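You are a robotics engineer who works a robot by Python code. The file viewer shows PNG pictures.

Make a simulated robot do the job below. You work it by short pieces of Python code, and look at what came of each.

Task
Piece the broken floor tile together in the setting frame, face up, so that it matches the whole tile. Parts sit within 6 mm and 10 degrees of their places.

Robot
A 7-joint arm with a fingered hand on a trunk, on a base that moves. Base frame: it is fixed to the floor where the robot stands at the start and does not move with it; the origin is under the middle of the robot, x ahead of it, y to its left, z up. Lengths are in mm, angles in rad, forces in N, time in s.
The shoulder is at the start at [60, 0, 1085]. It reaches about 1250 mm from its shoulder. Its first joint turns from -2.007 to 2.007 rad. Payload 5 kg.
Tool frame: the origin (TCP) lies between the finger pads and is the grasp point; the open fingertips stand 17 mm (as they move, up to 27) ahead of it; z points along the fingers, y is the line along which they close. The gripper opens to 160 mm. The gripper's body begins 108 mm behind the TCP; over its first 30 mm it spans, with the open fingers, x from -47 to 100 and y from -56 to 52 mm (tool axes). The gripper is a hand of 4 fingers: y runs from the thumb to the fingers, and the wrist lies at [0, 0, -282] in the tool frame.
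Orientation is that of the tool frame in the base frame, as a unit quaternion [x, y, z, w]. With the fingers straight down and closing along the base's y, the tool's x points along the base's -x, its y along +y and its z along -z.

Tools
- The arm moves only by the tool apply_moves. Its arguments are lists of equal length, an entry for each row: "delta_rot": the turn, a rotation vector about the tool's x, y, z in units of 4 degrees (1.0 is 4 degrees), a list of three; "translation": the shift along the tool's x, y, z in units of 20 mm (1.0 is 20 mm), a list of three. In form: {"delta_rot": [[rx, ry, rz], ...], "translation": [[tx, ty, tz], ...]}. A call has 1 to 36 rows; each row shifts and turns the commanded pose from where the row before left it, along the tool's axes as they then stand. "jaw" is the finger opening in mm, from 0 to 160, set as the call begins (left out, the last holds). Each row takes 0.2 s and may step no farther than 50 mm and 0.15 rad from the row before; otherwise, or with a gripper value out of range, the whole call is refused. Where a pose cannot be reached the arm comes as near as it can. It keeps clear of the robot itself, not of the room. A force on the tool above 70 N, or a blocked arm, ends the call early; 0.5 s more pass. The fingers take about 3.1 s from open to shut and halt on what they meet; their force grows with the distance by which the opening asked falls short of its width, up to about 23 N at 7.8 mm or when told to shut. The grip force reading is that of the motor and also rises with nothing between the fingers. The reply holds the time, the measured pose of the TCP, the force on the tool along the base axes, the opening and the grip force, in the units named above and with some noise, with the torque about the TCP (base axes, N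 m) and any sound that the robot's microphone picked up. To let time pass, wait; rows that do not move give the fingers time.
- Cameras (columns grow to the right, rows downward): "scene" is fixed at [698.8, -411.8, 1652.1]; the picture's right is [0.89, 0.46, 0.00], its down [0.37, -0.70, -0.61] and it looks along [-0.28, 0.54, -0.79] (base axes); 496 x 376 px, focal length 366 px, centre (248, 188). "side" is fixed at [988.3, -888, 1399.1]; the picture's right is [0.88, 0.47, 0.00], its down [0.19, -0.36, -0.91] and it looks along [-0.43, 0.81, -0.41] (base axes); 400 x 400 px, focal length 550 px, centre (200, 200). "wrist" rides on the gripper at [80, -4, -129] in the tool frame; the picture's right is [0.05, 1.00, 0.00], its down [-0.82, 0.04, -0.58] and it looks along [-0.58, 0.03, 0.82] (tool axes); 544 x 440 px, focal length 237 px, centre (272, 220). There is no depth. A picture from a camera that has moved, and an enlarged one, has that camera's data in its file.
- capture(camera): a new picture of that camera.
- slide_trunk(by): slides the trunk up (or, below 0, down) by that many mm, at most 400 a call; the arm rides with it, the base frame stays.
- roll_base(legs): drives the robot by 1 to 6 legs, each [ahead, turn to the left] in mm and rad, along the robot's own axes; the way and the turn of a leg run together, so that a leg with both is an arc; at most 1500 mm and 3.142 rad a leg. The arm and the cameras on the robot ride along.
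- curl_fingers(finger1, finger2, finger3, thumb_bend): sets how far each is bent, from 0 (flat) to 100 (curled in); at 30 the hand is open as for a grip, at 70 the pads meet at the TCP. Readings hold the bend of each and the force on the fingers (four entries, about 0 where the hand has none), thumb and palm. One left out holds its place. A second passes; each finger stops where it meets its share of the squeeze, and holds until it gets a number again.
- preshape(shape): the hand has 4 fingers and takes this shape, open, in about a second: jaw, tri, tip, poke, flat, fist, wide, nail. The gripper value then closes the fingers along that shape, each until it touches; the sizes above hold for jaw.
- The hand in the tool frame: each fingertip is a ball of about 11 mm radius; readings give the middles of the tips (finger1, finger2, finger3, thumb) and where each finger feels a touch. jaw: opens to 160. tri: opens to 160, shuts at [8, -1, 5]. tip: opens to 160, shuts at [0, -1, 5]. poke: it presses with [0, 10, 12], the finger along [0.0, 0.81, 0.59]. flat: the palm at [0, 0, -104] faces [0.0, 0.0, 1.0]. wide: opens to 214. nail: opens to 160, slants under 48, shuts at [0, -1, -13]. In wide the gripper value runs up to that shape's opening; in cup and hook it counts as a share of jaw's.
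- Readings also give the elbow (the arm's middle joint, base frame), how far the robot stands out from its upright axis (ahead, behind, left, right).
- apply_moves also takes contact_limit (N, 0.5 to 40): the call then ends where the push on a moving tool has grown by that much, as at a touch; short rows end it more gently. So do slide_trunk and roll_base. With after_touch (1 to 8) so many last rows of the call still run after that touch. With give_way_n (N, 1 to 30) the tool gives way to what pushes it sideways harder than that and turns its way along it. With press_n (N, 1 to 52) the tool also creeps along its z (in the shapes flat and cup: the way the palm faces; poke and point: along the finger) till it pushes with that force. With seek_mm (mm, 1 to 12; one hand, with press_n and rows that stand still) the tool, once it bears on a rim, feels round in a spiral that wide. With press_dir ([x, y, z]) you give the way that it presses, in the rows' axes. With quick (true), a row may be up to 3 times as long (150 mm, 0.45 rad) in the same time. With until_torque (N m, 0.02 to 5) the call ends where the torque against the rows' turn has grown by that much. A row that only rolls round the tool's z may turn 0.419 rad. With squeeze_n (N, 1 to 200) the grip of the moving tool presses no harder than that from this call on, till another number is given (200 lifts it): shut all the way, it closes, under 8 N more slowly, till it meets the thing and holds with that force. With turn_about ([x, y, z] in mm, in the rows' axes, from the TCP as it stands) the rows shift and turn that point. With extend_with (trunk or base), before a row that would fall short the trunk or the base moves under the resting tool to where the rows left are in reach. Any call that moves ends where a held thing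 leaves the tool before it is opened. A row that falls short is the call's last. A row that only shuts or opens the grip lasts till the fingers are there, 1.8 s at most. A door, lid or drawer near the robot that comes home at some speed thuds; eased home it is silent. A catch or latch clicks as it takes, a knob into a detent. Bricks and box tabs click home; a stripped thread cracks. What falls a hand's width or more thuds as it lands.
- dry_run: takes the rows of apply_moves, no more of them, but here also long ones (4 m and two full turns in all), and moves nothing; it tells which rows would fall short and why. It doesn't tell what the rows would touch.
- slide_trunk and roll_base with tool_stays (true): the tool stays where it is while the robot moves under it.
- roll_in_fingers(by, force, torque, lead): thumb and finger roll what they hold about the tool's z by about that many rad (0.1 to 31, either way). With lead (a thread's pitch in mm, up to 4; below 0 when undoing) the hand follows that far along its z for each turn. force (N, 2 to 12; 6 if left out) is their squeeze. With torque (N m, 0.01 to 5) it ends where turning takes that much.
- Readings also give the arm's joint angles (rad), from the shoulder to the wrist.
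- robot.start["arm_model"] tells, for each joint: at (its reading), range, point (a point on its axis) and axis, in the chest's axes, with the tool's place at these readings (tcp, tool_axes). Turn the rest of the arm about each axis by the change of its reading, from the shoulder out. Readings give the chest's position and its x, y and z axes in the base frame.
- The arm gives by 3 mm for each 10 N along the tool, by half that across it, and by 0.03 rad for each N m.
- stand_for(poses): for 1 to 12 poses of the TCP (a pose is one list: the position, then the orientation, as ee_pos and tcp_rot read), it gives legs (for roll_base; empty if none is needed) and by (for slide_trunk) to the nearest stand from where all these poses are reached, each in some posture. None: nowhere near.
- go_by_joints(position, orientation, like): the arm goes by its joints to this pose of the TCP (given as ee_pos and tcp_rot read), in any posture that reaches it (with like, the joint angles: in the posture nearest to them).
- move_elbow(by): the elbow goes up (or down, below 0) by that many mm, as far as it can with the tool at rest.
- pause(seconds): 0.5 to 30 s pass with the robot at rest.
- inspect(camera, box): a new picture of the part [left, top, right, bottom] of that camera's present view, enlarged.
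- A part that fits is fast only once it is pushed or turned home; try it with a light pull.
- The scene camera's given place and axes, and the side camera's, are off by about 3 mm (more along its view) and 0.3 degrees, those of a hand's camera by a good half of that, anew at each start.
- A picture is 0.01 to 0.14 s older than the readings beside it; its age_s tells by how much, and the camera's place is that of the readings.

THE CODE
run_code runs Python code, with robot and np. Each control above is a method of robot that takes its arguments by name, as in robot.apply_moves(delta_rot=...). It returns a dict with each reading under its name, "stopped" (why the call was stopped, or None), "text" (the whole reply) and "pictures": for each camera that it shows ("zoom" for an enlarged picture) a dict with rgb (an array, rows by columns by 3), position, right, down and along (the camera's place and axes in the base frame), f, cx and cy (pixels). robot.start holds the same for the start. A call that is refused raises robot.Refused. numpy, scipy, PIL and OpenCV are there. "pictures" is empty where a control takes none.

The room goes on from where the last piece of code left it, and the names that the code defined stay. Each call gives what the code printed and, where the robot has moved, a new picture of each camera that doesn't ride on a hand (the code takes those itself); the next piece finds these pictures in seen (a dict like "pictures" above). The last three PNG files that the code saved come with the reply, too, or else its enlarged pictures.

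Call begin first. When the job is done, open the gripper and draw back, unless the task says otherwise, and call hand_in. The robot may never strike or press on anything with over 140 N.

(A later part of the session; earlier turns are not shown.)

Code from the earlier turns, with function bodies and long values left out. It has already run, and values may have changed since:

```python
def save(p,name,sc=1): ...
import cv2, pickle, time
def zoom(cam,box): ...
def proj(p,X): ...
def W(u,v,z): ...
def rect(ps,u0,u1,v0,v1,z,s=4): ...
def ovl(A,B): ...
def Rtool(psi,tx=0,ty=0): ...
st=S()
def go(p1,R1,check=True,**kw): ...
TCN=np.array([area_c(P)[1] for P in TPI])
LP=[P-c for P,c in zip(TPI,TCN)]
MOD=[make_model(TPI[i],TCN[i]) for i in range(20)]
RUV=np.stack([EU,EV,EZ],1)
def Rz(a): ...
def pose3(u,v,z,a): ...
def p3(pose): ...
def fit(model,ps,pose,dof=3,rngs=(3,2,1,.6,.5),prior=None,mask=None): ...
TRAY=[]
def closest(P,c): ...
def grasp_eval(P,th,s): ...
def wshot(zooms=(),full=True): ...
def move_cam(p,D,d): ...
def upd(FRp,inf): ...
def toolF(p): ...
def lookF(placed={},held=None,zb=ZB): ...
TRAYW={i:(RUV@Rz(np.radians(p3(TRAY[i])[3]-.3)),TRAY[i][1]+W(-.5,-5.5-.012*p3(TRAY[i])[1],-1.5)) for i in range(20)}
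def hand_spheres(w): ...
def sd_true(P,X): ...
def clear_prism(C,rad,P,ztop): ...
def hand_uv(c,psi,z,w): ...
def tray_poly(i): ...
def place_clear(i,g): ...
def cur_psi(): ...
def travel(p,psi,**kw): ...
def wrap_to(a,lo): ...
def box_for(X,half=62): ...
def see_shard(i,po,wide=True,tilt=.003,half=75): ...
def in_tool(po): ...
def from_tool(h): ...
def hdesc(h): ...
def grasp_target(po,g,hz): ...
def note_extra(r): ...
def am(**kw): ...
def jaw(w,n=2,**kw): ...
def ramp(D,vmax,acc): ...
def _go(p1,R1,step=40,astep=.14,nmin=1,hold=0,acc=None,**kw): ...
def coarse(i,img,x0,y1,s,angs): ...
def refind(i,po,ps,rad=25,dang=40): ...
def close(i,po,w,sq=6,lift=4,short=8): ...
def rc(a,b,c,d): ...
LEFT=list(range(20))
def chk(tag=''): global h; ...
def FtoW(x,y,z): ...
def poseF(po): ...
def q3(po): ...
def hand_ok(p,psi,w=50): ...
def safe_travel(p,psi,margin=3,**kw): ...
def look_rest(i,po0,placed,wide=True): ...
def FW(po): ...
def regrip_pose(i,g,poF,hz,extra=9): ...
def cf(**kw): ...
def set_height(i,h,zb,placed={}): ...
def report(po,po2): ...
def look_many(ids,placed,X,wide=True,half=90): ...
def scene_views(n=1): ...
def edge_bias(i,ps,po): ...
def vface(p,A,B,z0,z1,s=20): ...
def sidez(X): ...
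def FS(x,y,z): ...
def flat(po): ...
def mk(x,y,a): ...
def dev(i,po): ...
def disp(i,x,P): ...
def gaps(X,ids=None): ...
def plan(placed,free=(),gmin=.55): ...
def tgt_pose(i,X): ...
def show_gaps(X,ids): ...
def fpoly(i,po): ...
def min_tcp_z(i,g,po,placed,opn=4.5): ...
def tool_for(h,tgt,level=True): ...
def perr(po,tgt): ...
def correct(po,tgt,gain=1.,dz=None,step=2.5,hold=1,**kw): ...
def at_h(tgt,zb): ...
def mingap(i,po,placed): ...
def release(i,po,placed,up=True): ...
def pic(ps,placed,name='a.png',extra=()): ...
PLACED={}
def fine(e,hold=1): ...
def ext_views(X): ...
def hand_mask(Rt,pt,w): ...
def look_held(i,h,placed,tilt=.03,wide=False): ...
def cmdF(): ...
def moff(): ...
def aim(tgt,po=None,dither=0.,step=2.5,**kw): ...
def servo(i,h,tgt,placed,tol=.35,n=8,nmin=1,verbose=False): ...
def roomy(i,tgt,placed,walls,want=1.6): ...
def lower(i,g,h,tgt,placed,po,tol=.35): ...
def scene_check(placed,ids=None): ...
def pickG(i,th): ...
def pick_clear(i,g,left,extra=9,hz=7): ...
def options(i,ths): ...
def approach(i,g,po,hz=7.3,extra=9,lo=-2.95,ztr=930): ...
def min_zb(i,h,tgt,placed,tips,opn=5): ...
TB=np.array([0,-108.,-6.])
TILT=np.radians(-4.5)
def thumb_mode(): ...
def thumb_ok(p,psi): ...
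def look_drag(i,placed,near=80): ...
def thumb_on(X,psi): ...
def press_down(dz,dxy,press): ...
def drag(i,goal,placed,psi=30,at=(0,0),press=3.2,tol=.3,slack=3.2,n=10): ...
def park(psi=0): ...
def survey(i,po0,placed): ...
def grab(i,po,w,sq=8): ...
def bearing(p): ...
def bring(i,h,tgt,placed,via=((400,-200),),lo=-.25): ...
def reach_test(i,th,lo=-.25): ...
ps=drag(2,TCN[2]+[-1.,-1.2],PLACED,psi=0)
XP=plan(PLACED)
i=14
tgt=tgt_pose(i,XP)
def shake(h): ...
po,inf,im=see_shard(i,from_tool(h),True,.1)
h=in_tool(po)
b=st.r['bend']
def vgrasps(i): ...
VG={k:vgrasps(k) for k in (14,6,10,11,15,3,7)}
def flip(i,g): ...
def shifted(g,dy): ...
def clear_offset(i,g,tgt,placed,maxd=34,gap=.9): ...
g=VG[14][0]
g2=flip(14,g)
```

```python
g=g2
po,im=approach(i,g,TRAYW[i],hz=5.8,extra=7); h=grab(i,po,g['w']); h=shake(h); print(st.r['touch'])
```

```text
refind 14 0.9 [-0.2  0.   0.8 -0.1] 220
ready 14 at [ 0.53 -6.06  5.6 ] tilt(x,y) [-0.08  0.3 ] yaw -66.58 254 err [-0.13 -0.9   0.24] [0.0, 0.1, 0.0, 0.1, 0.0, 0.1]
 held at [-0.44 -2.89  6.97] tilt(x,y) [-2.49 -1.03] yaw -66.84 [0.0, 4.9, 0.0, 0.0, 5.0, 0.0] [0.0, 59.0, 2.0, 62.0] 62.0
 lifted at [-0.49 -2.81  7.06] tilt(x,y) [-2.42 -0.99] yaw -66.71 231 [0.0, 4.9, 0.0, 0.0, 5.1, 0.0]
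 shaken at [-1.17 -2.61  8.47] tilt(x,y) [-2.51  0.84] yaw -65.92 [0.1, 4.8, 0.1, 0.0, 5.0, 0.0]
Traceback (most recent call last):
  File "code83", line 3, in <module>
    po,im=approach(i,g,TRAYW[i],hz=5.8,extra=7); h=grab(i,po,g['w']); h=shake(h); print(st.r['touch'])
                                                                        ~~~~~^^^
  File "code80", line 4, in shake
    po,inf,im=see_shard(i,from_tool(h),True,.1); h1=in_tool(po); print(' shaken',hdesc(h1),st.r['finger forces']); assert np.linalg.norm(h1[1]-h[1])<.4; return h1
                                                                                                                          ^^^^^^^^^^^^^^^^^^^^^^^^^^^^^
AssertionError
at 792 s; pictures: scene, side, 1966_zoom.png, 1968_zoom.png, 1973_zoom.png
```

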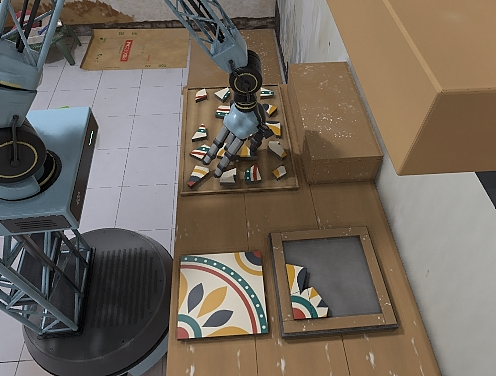

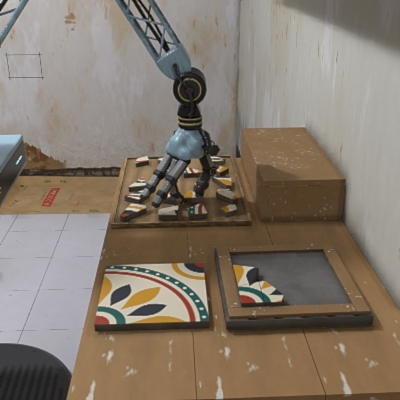

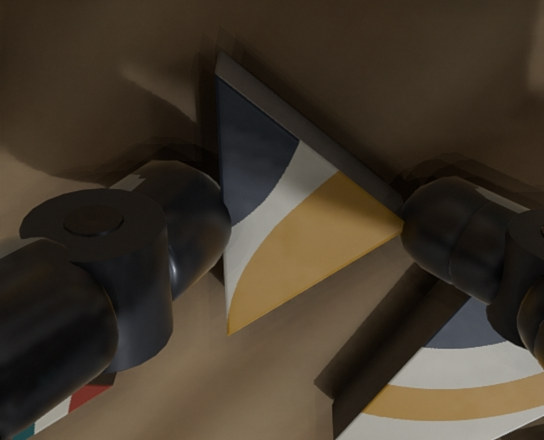

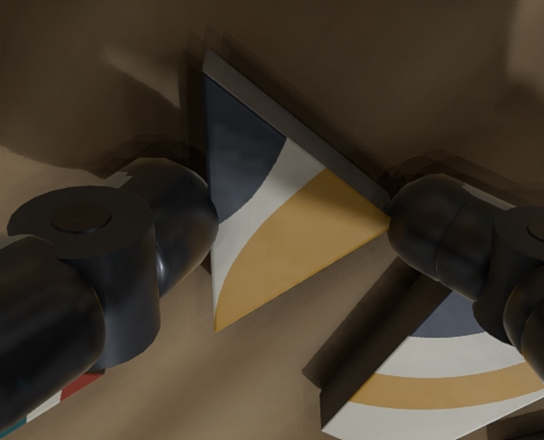

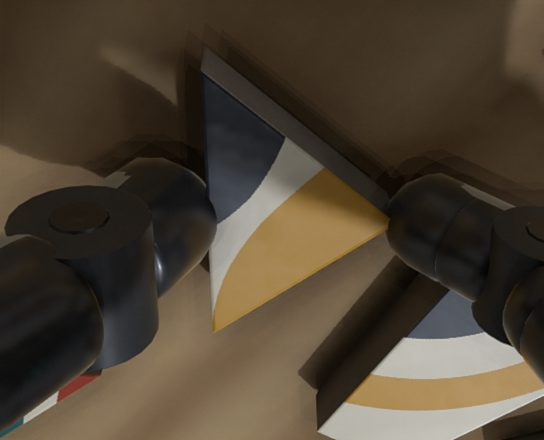

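```python
def snap(h):
    b=box_for(from_tool(h)[1],75); return b,wshot([b],full=False)[0]
def slip(h,b,a):
    c=wshot([b],full=False)[0]; P=proj(c,np.c_[LP[i]*.9,np.zeros(len(LP[i]))]@from_tool(h)[0].T+from_tool(h)[1]); m=np.zeros(c['rgb'].shape[:2],np.uint8); cv2.fillPoly(m,[np.int32(P)],1)
    f=lambda p:np.log(p['rgb'].astype(np.float32)+15)
    A=f(a)[...,0]*2-f(a)[...,2]; B=f(c)[...,0]*2-f(c)[...,2]
    cc,M=cv2.findTransformECC(A,B,np.eye(2,3,dtype=np.float32),cv2.MOTION_EUCLIDEAN,(3,60,1e-5),m,5)
    return np.abs(np.c_[P,np.ones(len(P))]@M.T-P).max()*.21
def shake(h,amp=8):
    b,a=snap(h)
    for d in ([0,0,amp],[0,0,-amp],[amp*.7,0,0],[-amp*.7,0,0]): go(st.p+d,st.R,check=False,step=8,hold=1)
    s=slip(h,b,a); print(' slip in shake',round(s,2),st.r['finger forces']); assert s<.45
    return h
h=shake(st.h); print(st.r['touch'])
```

```text
slip in shake 0.08 [0.0, 4.8, 0.0, 0.0, 5.1, 0.1]
[None, [0.7, 24.1, 6.1], None, [0.0, -16.8, 4.3]]
at 795 s; pictures: scene, side, 1975_zoom.png, 1980_zoom.png
```

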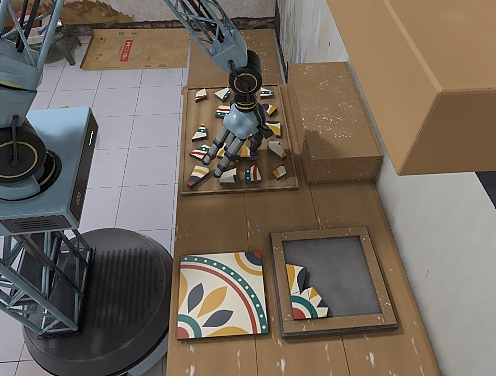

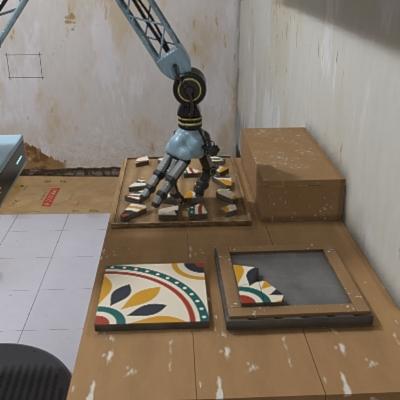

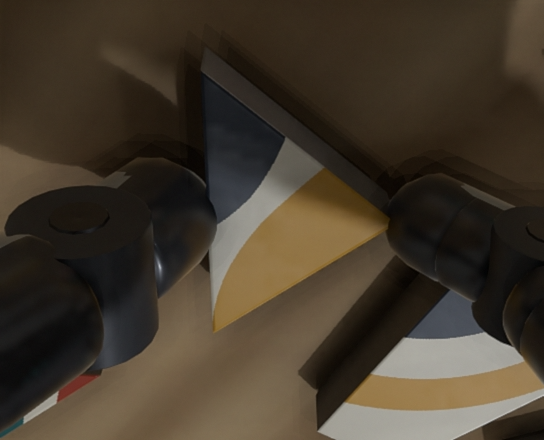

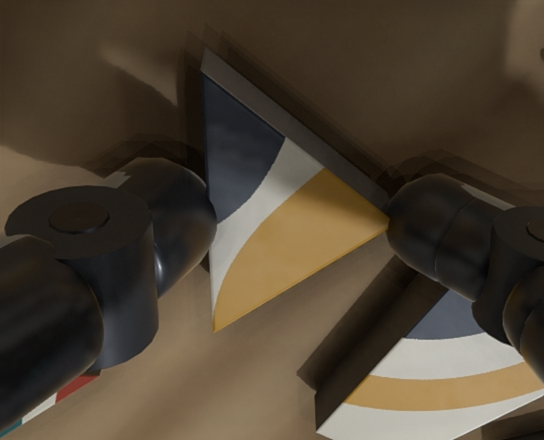

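```python
tgt0=tgt_pose(i,XP); tgt=(tgt0[0],tgt0[1]+[13.5,8,0])
po,h,ps=bring(i,h,tgt,PLACED,lo=-.35); print(st.r['joint angles'])
print(min_zb(i,h,tgt,PLACED,st.r['fingertips']))
po,h,ps=lower(i,g,h,tgt,PLACED,po,tol=1.); print(st.r['finger forces'],st.r.get('touch'))
ps=release(i,po,PLACED); pic(ps,PLACED); LEFT.remove(i)
```

```text
zb 19.1 err [ 0.21 -0.95] rot [ 0.15 -0.2  -0.15] tries 4 gap 9.00 | at [ 0.95 -2.98  4.43] tilt(x,y) [-0.15 -1.86] yaw -66.01 n 260 ext [53, 202] dz 0.96 (75, 23, 504)
[-0.002, 0.876, -0.646, 1.51, 0.578, 0.99, 2.779]
1.924748928643306
  release height 1.9 stages [16.5 12.   1.9]
  zb 16.4 err [-0.31 -0.76] rot [ 0.09  0.13 -0.23] tries 1 gap 9.00 | at [ 0.88 -2.96  4.61] tilt(x,y) [-0.17 -1.67] yaw -65.90 n 250 ext [48, 202] dz 0.59 (69, 22, 496)
  zb 12.3 err [0.45 0.3 ] rot [ 0.04  0.06 -0.28] tries 0 gap 9.00 | at [ 0.87 -2.97  4.65] tilt(x,y) [-0.19 -1.62] yaw -65.86 n 245 ext [49, 203] dz 0.42 (67, 23, 500)
  zb 2.0 err [-0.22  0.42] rot [ 0.12  0.13 -0.26] tries 0 gap 9.00 | at [ 1.05 -2.97  4.3 ] tilt(x,y) [-0.15 -1.72] yaw -65.89 n 250 ext [48, 183] dz 0.77 (66, 20, 503)
[0.1, 4.8, 0.1, 0.0, 4.9, 0.1] [None, [1.5, 23.6, 6.3], None, [-0.6, -17.2, 3.8]]
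  rests: z 15.1 tilt [ 0.1 -0.1] moved [-0.14  0.11  0.26] n 731 730 (105, 24, 426)
14 dev [11.92  6.56] 0.57 | 9:16.9/16.4
at 816 s; pictures: scene, side, a.png
```

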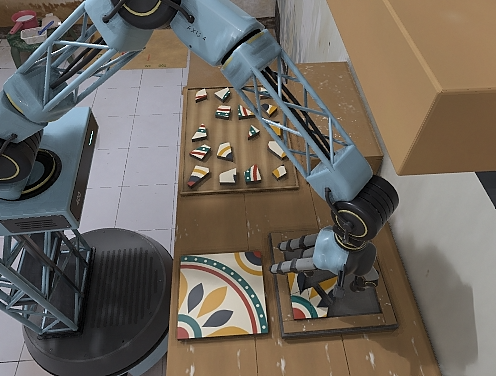

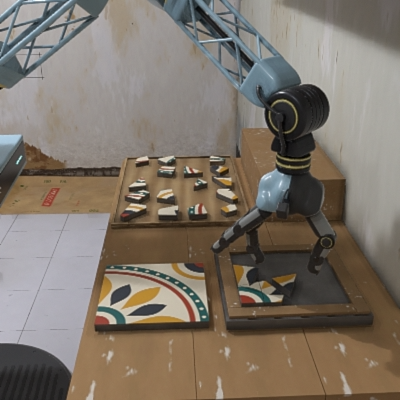

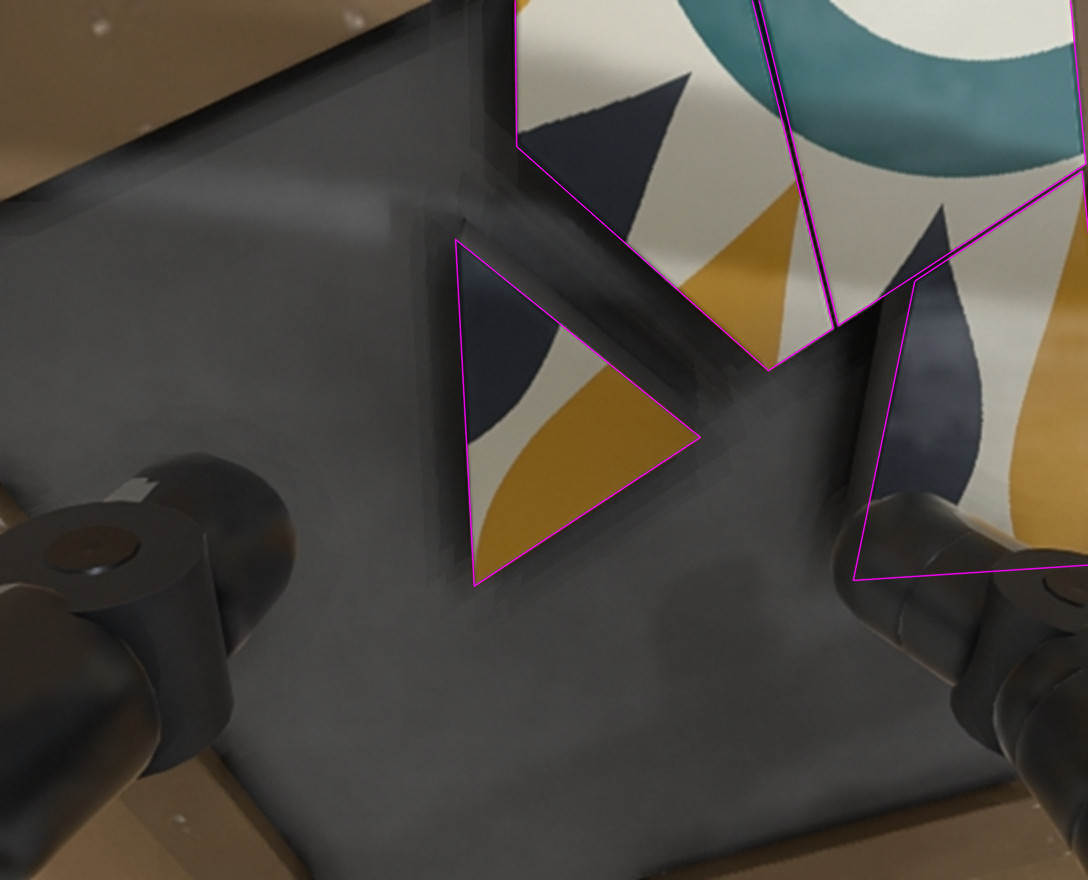

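```python
ps=drag(14,TCN[14]+[-1.95,-1.3],PLACED,psi=-150,n=14); pic(ps,PLACED)
park(); sv=scene_check(PLACED); XP=plan(PLACED); show_gaps(XP,[14,11,7])
tz=[zoom('scene',[x,y,x+82,y+62]) for y in (80,110,138) for x in (178,218)]
save(rect(tz,240,600,-80,420,822,2),'b.png')
```

```text
drag 14: steps 7 left [0.06 0.27] lag [-0.   2.3] F 3.0 n 233
  rests: z 14.8 tilt [ 0.7 -0.5] moved [-0.91  0.32 -0.1 ] n 479 430 (86, 14, 0)
14 dev [-2.91 -1.25] -0.06 | 9:-0.2/-0.2
14 dev [-3.18 -1.36] -0.02 | 11:0.8/0.9 7:2.3/2.1 17:3.5/3.5 9:-0.5/-0.5
11 dev [-1.34 -1.22] 0.07 | 14:0.8/0.9 4:0.8/0.8 9:0.9/1.0 6:2.4/2.5 15:2.6/2.6 0:2.1/2.1 17:1.9/1.9 2:0.6/0.8
7 dev [-1.7  -0.51] 0.25 | -1:0.6/0.8 14:2.3/2.1 9:0.9/0.8 17:1.8/1.7 19:0.9/0.9
at 848 s; pictures: scene, side, a.png, b.png
```

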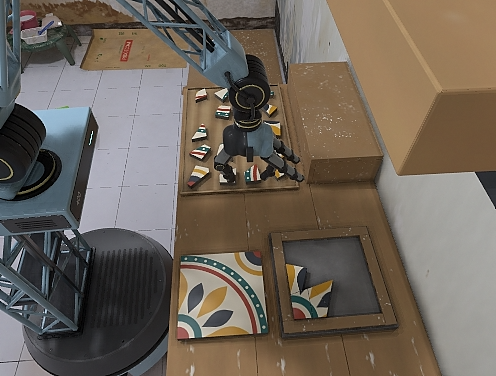

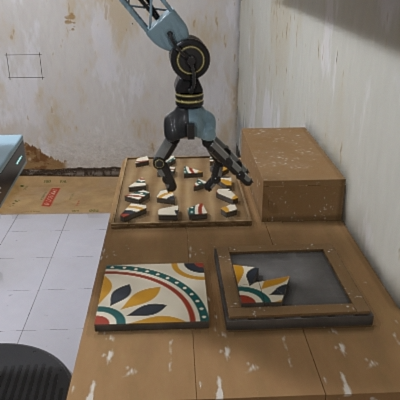

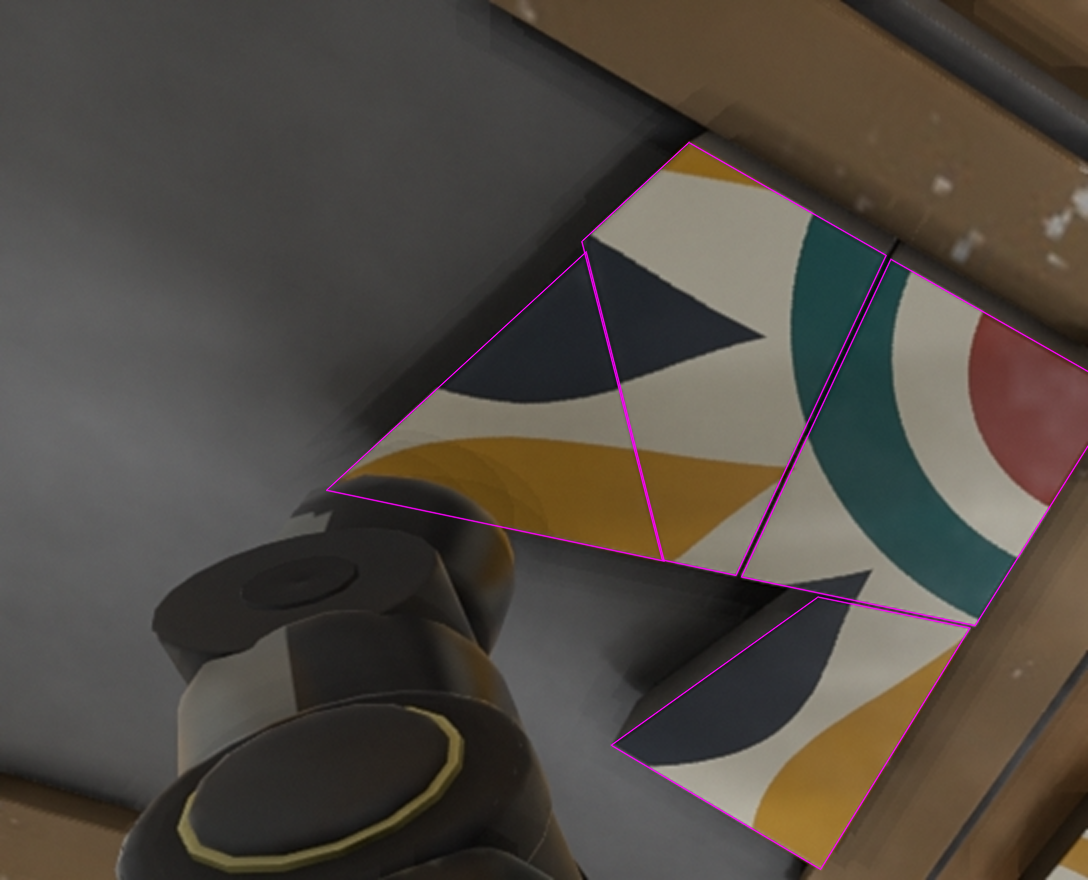

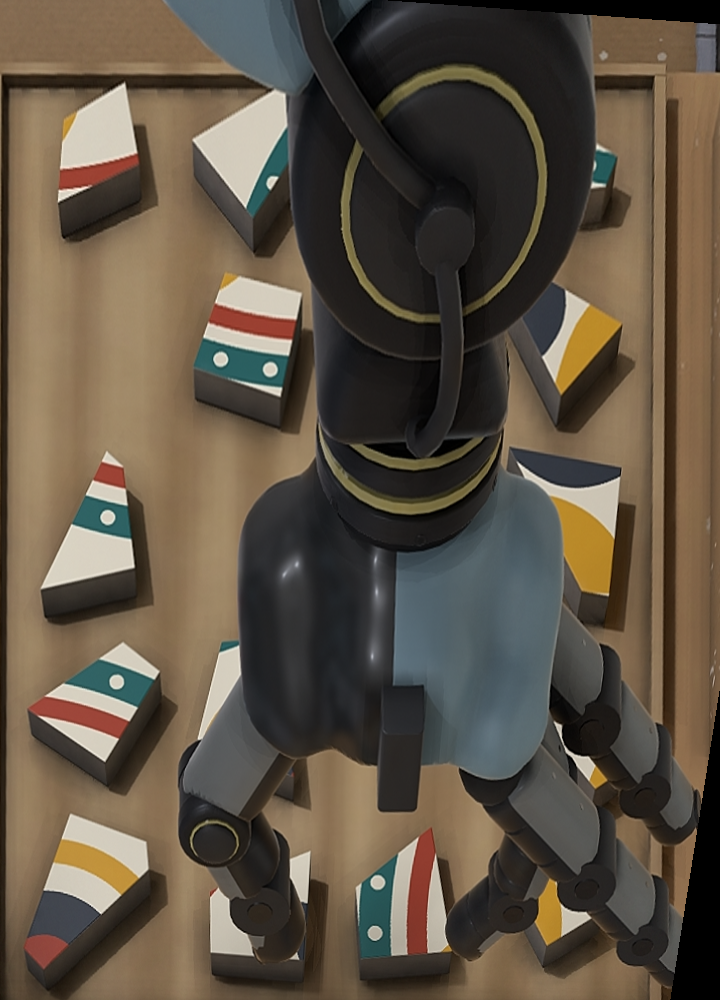

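```python
lib14=r'''
def tray_drag(i,d,psi=180):
    if st.p[2]<925: go(np.r_[st.p[:2],930],st.R,check=False,step=20,acc=8)
    thumb_mode(); po=TRAYW[i]; ps_=np.radians(psi); R=Rtool(ps_,TILT); p=po[1]+[0,0,13+5+1.2]-R@TB; assert thumb_ok(p,ps_)>10
    travel(np.r_[p[:2],930],ps_,step=35,acc=10); go(p+[0,0,25],R,step=20,acc=8,hold=2)
    po=refind(i,po,wshot([box_for(po[1],95)],full=False),rad=12,dang=12); X=np.r_[po[1][:2],np.clip(po[1][2],819,822.5)]
    go(X+[0,0,13+4+1.2]-R@TB,R,step=8,hold=1,contact_limit=4); r=go(st.p-[0,0,3],R,check=False,step=2,hold=2); r=press_down(-1,[0,0],3.2)
    D=W(*d,0); n=int(np.ceil(np.linalg.norm(D)/15))
    for k in range(n): r=go(st.p+D/n+[0,0,np.clip((r['finger forces'][4]-3.2)*.5,-.8,.8)],R,check=False,step=3,acc=1.5,hold=1,contact_limit=8)
    print(' thumb',r['finger forces'][4]); go(st.p+[0,0,8],R,check=False,step=2); go(st.p+[0,0,30],R,check=False,step=12,hold=2)
    po=(po[0],po[1]+D); TRAYW[i]=refind(i,po,wshot([box_for(po[1],95)],full=False),rad=14,dang=25)
'''
exec(lib14)
tray_drag(10,(-85,8)); tray_drag(11,(-70,0)); tray_drag(15,(-60,-4))
park(); options(11,[90,270]); options(15,[84,264]); options(10,[15,195]); options(18,[18,198,93,273])
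```

```text
refind 10 0.92 [-0.7  0.9 -0.2  0.2] 286
 thumb 1.6
refind 10 0.34 [ -0.1 -13.   -0.  -24.7] 32
refind 11 0.83 [-1.2  0.2 -1.  -0.2] 336
 thumb 0.0
refind 11 0.23 [ 15.4   1.3   0.  -25. ] 0
refind 15 0.73 [-1.6 -0.1 -0.4  0.2] 293
 thumb 0.0
refind 15 0.28 [ 4.9  1.8  0.  -1. ] 2
11 th90 ang17 com0.3 w36 psi-14 [38.4, 47.2, -12.0] wall 99 tcp z 34.3
11 th270 ang18 com0.2 w36 psi166 [39.0, 43.5, 30.6] wall 99 tcp z 34.0
15 th84 ang12 com0.7 w33 psi-153 [29.7, 51.1, 40.8] wall 99 tcp z 34.3
15 th264 ang11 com0.7 w33 psi27 [27.6, 54.3, -12.0] wall 99 tcp z 34.0
10 th15 ang21 com0.4 w23 psi-60 [4.0, 102.1, 99.0] wall 98 tcp z 19.3
10 th195 ang23 com0.5 w23 psi120 [0.7, 102.9, 99.0] wall 99 tcp z 19.3
18 th18 ang19 com0.5 w48 psi112 [20.9, -2.8, 99.0] wall 99 tcp z 25.3
18 th198 ang18 com0.5 w48 psi-68 [18.7, -1.6, 63.3] wall 99 tcp z 25.0
18 th93 ang3 com0.5 w43 psi-173 [0.3, 27.8, 59.6] wall 99 tcp z 25.0
18 th273 ang3 com0.5 w43 psi7 [-4.4, 28.2, 11.5] wall 99 tcp z 25.3
at 932 s; pictures: scene, side, 2208_zoom.png, 2214_zoom.png, 2229_zoom.png
```

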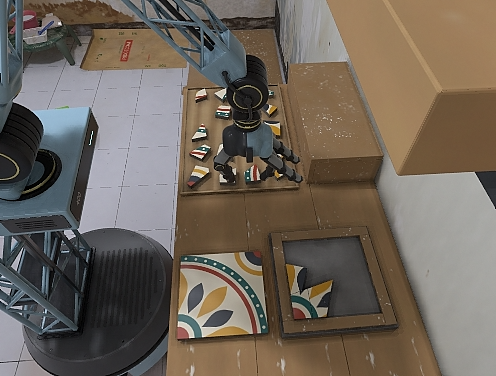

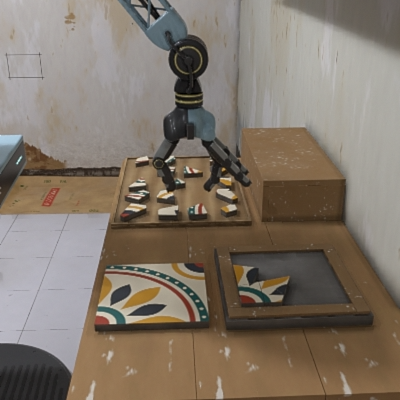

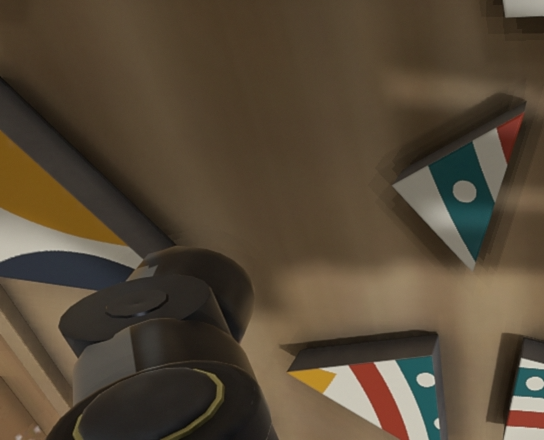

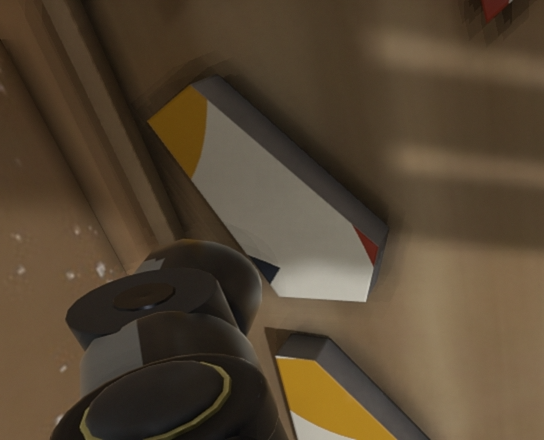

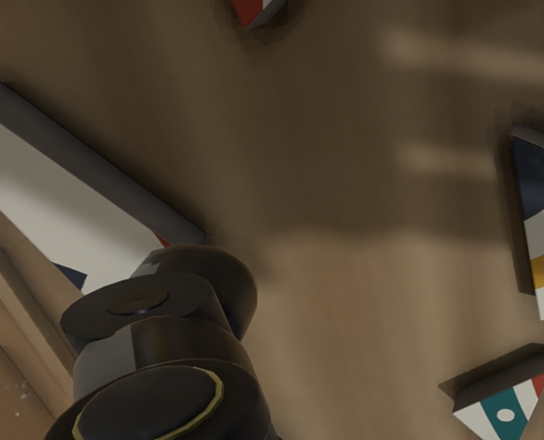

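```python
def park(psi=-60):
    go(np.r_[st.p[:2],930],Rtool(cur_psi()),check=False,step=25,acc=8)
    travel(W(420,-220,930),float(np.clip(cur_psi(),-2.8,2.4)),step=40,acc=12); travel(W(320,-300,930),np.radians(psi),step=40,acc=12,hold=1)
    if st.r['shape']=='wide': st.r=robot.preshape(shape='tip')
    jaw(60,3,squeeze_n=200)
def tray_scan(ids,rad=12,dang=12,name='b.png'):
    tz=[zoom('scene',[x,y,x+82,y+62]) for y in (80,110,138) for x in (178,218)]; im=rect(tz,220,600,-100,420,822,1.5)
    for k in ids:
        q=p3(TRAYW[k]); c=q[:2]+[1,3.5+.012*q[1]]; e=rad+np.linalg.norm(LP[k],axis=1).max()+4
        b=coarse(k,rect(tz,c[0]-e,c[0]+e,c[1]-e,c[1]+e,822,1.5),c[0]-e,c[1]+e,1.5,np.radians(q[3]+np.arange(-dang,dang+1,3)))
        po,inf=fit(MOD[k],tz,pose3(b[1],b[2],822,b[3]),rngs=(3,2,1,.6)); s=p3(po)
        if b[0]>.6 and inf['n']>120:
            TRAYW[k]=pose3(s[0]-1,s[1]-3.5-.012*s[1],820.5,np.radians(s[3]-.3)); d=(p3(TRAYW[k])-q)[[0,1,3]]
            if np.abs(d).max()>3: print('  tray',k,'now',p3(TRAYW[k])[[0,1,3]].round(1),'moved',d.round(1),round(b[0],2))
        else: print('  tray',k,'NOT FOUND',round(b[0],2),inf['n'])
    save(rect(tz,220,600,-100,420,822,2),name)
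park()
for k in (10,11,15): TRAYW[k]=(RUV@Rz(np.radians(p3(TRAY[k])[3]-.3)),TRAY[k][1]+W(-25,-5,-1.5))
tray_scan([10,11,15],rad=70,dang=60); tray_scan(LEFT)
```

```text
tray 10 now [395.3 147.9 -54.8] moved [-37.6   5.   -4.5] 0.91
  tray 11 now [527.  159.  -78.6] moved [23.4 -0.4 -0. ] 0.94
  tray 15 now [524.5  61.3 123.9] moved [23.1  0.7  0. ] 0.95
  tray 8 NOT FOUND 0.28 0
  tray 12 NOT FOUND 0.11 0
  tray 13 NOT FOUND 0.38 217
  tray 16 NOT FOUND 0.14 6
at 937 s; pictures: scene, side, b.png
```

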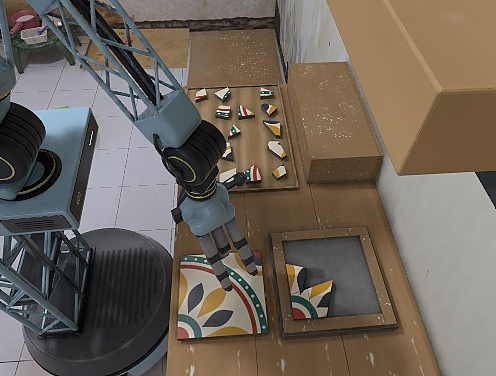

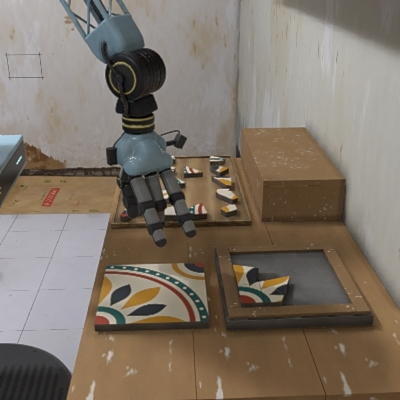

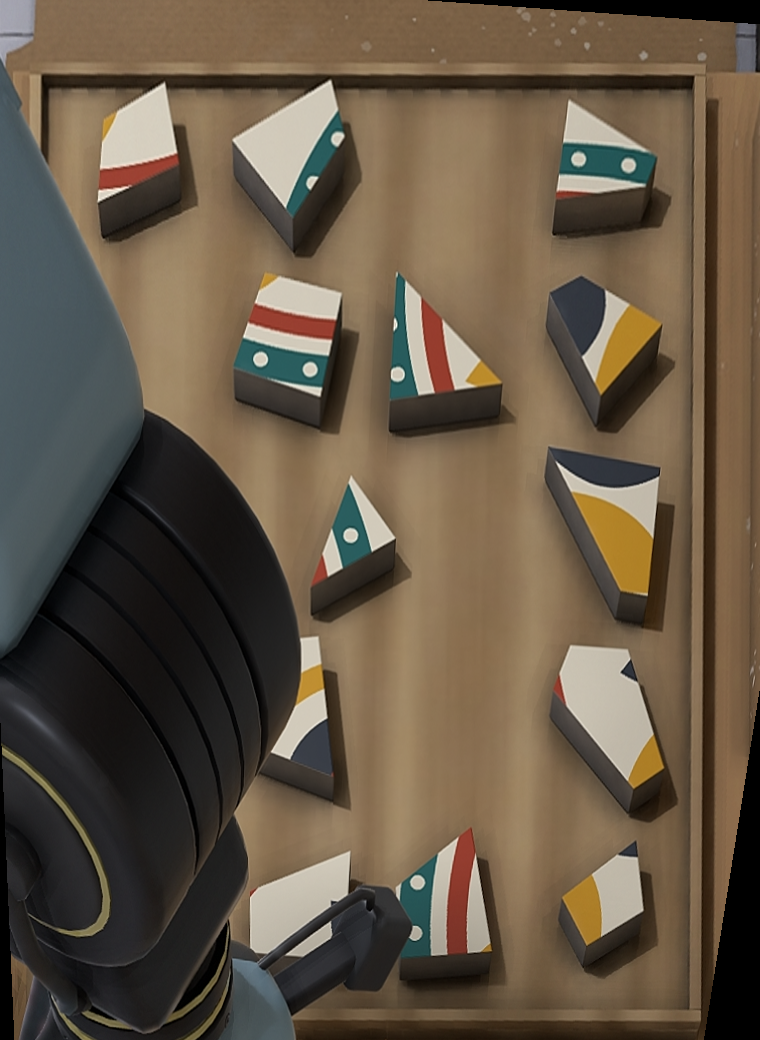

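```python
lib14=r'''
def tray_drag(i,d,psi=180,press=8.):
    if st.p[2]<925: go(np.r_[st.p[:2],930],st.R,check=False,step=20,acc=8)
    thumb_mode(); po=TRAYW[i]; ps_=np.radians(psi); R=Rtool(ps_,np.radians(-6)); p=po[1]+[0,0,13+5+1.2]-R@TB; assert thumb_ok(p,ps_)>10
    travel(np.r_[p[:2],930],ps_,step=35,acc=10); go(p+[0,0,25],R,step=20,acc=8,hold=2)
    po=refind(i,po,wshot([box_for(po[1],95)],full=False),rad=12,dang=12); X=np.r_[po[1][:2],np.clip(po[1][2],819,822.5)]
    go(X+[0,0,13+4+1.2]-R@TB,R,step=8,hold=1,contact_limit=4); r=go(st.p-[0,0,5],R,check=False,step=2,hold=2)
    for k in range(8):
        if r['finger forces'][4]>press-1: break
        r=go(st.p-[0,0,1.2],R,check=False,hold=2)
    print(' pressed',r['finger forces'],r.get('touch'))
    D=W(*d,0); n=int(np.ceil(np.linalg.norm(D)/10)); p0=st.p.copy(); t0=po[1].copy()
    for k in range(n):
        r=go(st.p+D/n+[0,0,np.clip((r['finger forces'][4]-press)*.4,-1,1)],R,check=False,step=3,acc=1.5,hold=1)
        b=refind(i,(po[0],po[1]+D/n*.6),wshot([box_for(po[1],95)],full=False),rad=9,dang=9); po=(b[0],np.r_[b[1][:2],t0[2]]); lag=(st.p-p0-po[1]+t0)[:2]
        print('  ',r['finger forces'][4],'lag',lag.round(1))
        if np.linalg.norm(lag)>9: break
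    go(st.p+[0,0,14],R,check=False,step=2.5); go(st.p+[0,0,30],R,check=False,step=12,hold=2)
    TRAYW[i]=refind(i,po,wshot([box_for(po[1],95)],full=False),rad=14,dang=25)
'''
exec(lib14); tray_drag(11,(-60,-8))
```

```text
refind 11 0.84 [-1.2 -1.4 -1.8  0. ] 342
 pressed [0.0, 0.1, 0.1, 0.1, 7.1, 0.1] [None, None, None, [0.3, -108.9, 3.8]]
refind 11 0.45 [-2.3 -0.  -6.   0.4] 214
   7.0 lag [-0.7 -1. ]
refind 11 0.43 [ 4.5 -8.9  0.2 -1.5] 36
   7.5 lag [-11.8   2.1]
refind 11 0.87 [-9.9  8.1  0.5  2.4] 356
at 962 s; pictures: scene, side, 2278_zoom.png, 2280_zoom.png, 2283_zoom.png
```

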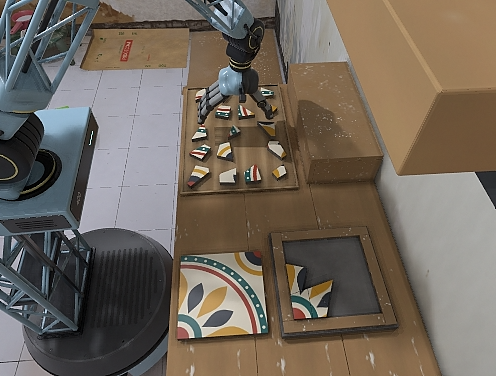

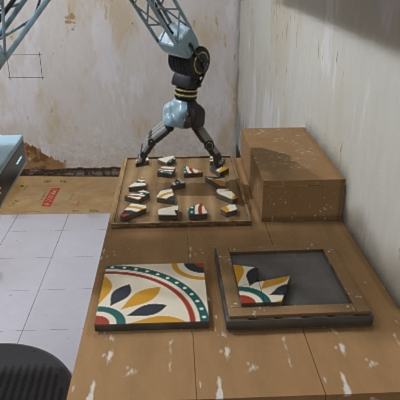

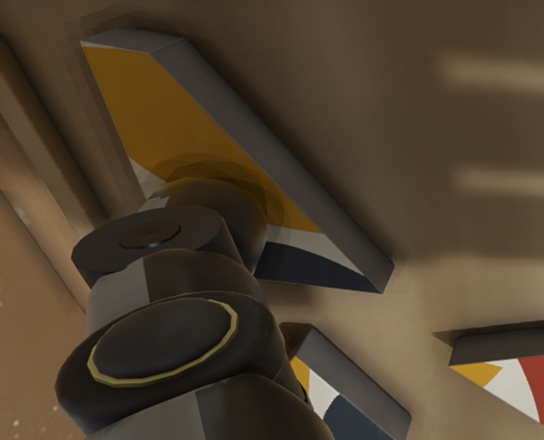

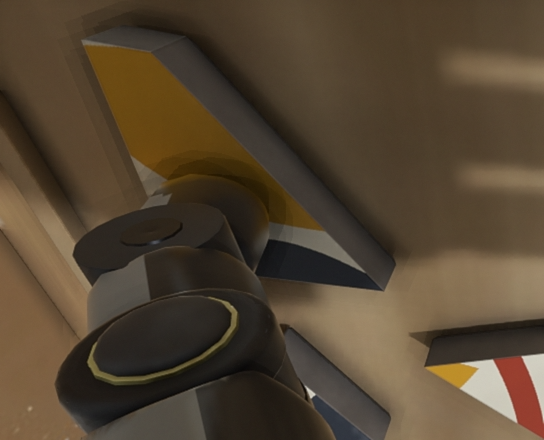

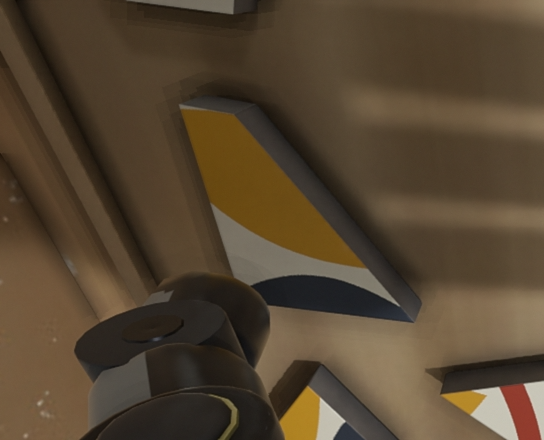

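```python
a_=lib14.index("        b=refind(i,(po[0]"); b_=lib14.index("    go(st.p+[0,0,14]")
lib14=lib14[:a_]+"        if r['finger forces'][4]<3: print('  thumb lost it',k); break\n    po=(po[0],po[1]+D*(k+1)/n*.92)\n"+lib14[b_:]; exec(lib14)
print(p3(TRAYW[11]).round(1))
tray_drag(11,(-38,-4)); tray_drag(15,(-55,-6))
park(); tray_scan([11,15,10,7,3,19,18,6]); options(11,[90,270]); options(15,[84,264])
```

```text
[507.7 155.5 819.2 -77.2  -0.    0.1]
refind 11 0.81 [-0.1  0.2  1.5  0. ] 330
 pressed [0.0, 0.1, 0.0, 0.1, 7.4, 0.0] [None, None, None, [-0.1, -109.3, 4.4]]
refind 11 0.83 [5.6 1.1 0.3 3.3] 323
refind 15 0.72 [-1.4 -2.   1.1  0.1] 284
 pressed [0.0, 0.0, 0.0, 0.0, 7.6, 0.1] [None, None, None, [0.7, -109.4, 4.6]]
refind 15 0.72 [-0.5 -0.6  0.3  3.3] 280
11 th90 ang17 com0.3 w36 psi16 [17.1, 39.5, -13.0] wall 99 tcp z 34.3
11 th270 ang18 com0.2 w36 psi-164 [16.0, 35.8, 23.1] wall 99 tcp z 34.0
15 th84 ang12 com0.7 w33 psi-149 [23.0, 48.5, 39.2] wall 99 tcp z 34.3
15 th264 ang11 com0.7 w33 psi31 [20.5, 51.5, -12.0] wall 99 tcp z 34.0
at 1019 s; pictures: scene, side, b.png
```

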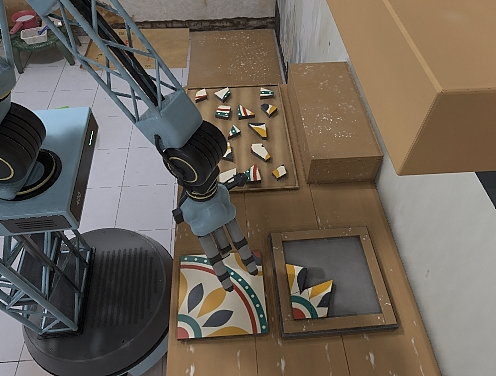

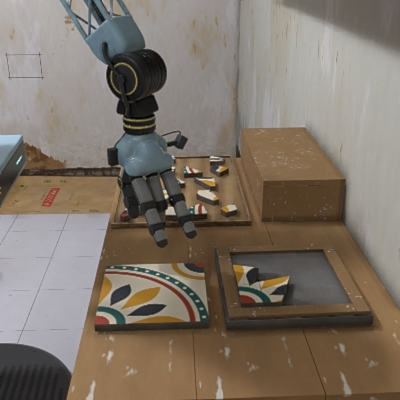

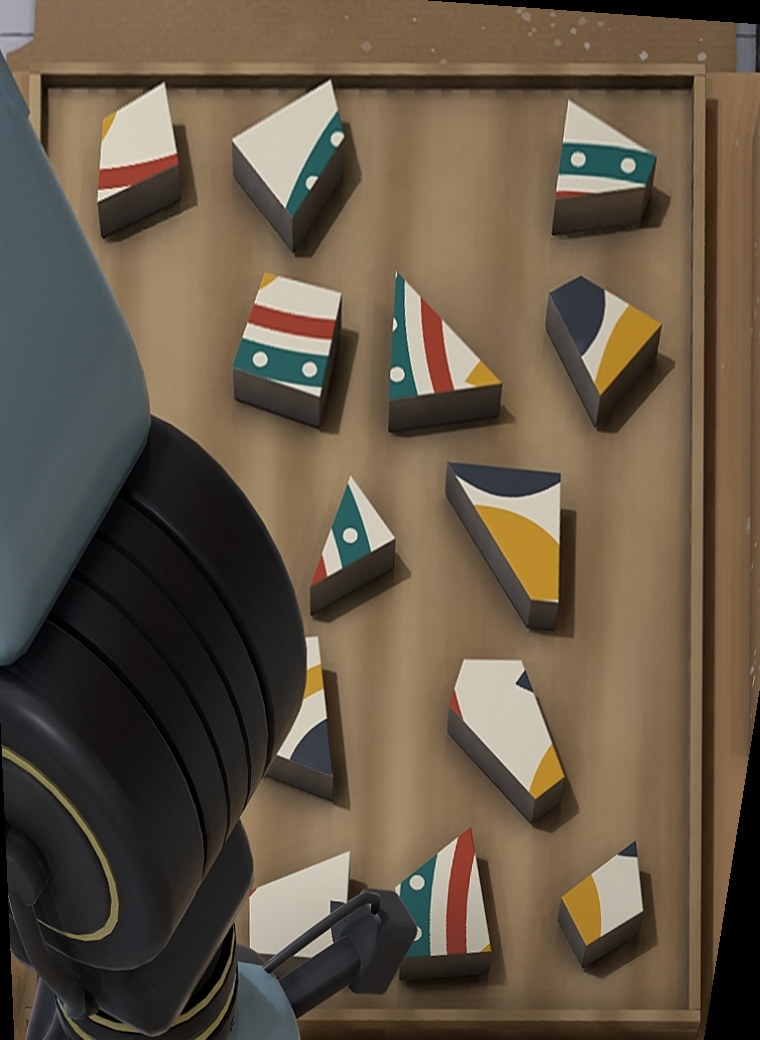

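```python
def clear_offset(i,g,tgt,placed,maxd=40,gap=2.,lim=20,opn=6.):
    for d in np.arange(0,maxd,2.):
        for a in np.radians(np.arange(0,360,10)) if d else [0]:
            t=(tgt[0],tgt[1]+[d*np.cos(a),d*np.sin(a),0]); P=fpoly(i,t)
            if d and (P.min()<gap-.6-1 or P.max()>201.6-gap or any(min(sd_true(fpoly(k,p),P).min(),sd_true(P,fpoly(k,p)).min())<gap or ovl(P,fpoly(k,p))>0 for k,p in placed.items())): continue
            if min_tcp_z(i,g,t,placed,opn)<lim: return t
def fetch(i,g,tgt,hz=6.3,extra=9,lo=-.3,via=((400,-200),)):
    po,im=approach(i,g,TRAYW[i],hz=hz,extra=extra); h=grab(i,po,g['w']); h=shake(h,5); LEFT.remove(i)
    return bring(i,h,tgt,PLACED,lo=lo,via=via)
i=11; g=pickG(11,270); tgt=clear_offset(i,g,tgt_pose(i,XP),PLACED); print((tgt[1][:2]-TCN[i]).round(1))
po,h,ps=fetch(i,g,tgt,hz=5.8)
po,h,ps=lower(i,g,h,tgt,PLACED,po,tol=1.); print(st.r['finger forces'],st.r.get('touch'))
ps=release(i,po,PLACED); pic(ps,PLACED)
```

```text
Traceback (most recent call last):
  File "code91", line 11, in <module>
    i=11; g=pickG(11,270); tgt=clear_offset(i,g,tgt_pose(i,XP),PLACED); print((tgt[1][:2]-TCN[i]).round(1))
                                                                               ~~~^^^
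TypeError: 'NoneType' object is not subscriptable
at 1019 s; pictures: none, as the robot has not moved
```

```python
tgt=clear_offset(i,g,tgt_pose(i,XP),PLACED,maxd=60,lim=22); print((tgt[1][:2]-TCN[i]).round(1))
po,h,ps=fetch(i,g,tgt,hz=5.8)
po,h,ps=lower(i,g,h,tgt,PLACED,po,tol=1.); print(st.r['finger forces'],st.r.get('touch'))
ps=release(i,po,PLACED); pic(ps,PLACED)
```

```text
[19.7 35.2]
refind 11 0.75 [-2.9 -1.9  1.1 -0. ] 383
ready 11 at [-2.96  1.61  5.78] tilt(x,y) [0.33 0.02] yaw 179.93 385 err [0.46 0.43 0.04] [0.1, 0.0, 0.0, 0.0, 0.0, 0.0]
 held at [-3.13  5.83  4.89] tilt(x,y) [ 0.37 -1.74] yaw -179.86 [0.0, 4.7, 0.1, 0.0, 4.5, 0.0] [8.0, 60.0, 2.0, 63.0] 63.3
 lifted at [-3.18  5.86  5.  ] tilt(x,y) [ 1.17 -1.96] yaw -179.90 344 [0.0, 4.6, 0.0, 0.0, 4.5, 0.0]
 slip in shake 0.01 [0.0, 4.6, 0.0, 0.0, 4.5, 0.1]
  zb 18.9 err [0.3  0.42] rot [ 0.22 -0.11 -0.01] tries 2 gap 6.09 | at [-3.34  5.9   4.99] tilt(x,y) [ 0.39 -2.54] yaw -179.83 n 332 ext [77, 113] dz 0.17 (91, 10, 449)
  release height 2.1 stages [16.5 12.   2.1]
  zb 16.4 err [-0.5  -0.86] rot [ 0.15 -0.11  0.03] tries 1 gap 6.31 | at [-3.14  5.88  4.75] tilt(x,y) [ 0.39 -2.57] yaw -179.86 n 329 ext [99, 121] dz 0.38 (83, 10, 444)
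  zb 11.5 err [ 0.32 -0.63] rot [-0.5  -0.28  0.  ] tries 4 gap 5.67 | at [-3.51  5.93  5.28] tilt(x,y) [ 0.21 -2.78] yaw -179.84 n 325 ext [52, 60] dz -0.18 (85, 10, 372)
  zb 1.6 err [-0.83  0.06] rot [ 0.06 -0.19  0.01] tries 2 gap 6.99 | at [-3.44  5.92  5.13] tilt(x,y) [ 0.35 -2.71] yaw -179.86 n 344 ext [50, 73] dz -0.1 (73, 9, 311)
[0.0, 4.4, 0.1, 0.0, 4.4, 0.0] [None, [-1.6, 21.9, 5.6], None, [-2.6, -15.0, 3.5]]
  rests: z 15.0 tilt [ 0. -0.] moved [-0.64  0.4  -0.01] n 622 623 (125, 13, 425)
  neighbour 14 moved [-0.2  -0.14 -0.76] 628
11 dev [19.85 35.49] 0.06 | 14:30.5/31.3 4:30.7/30.7 9:30.8/30.8 2:6.2/6.5
at 1076 s; pictures: scene, side, a.png
```

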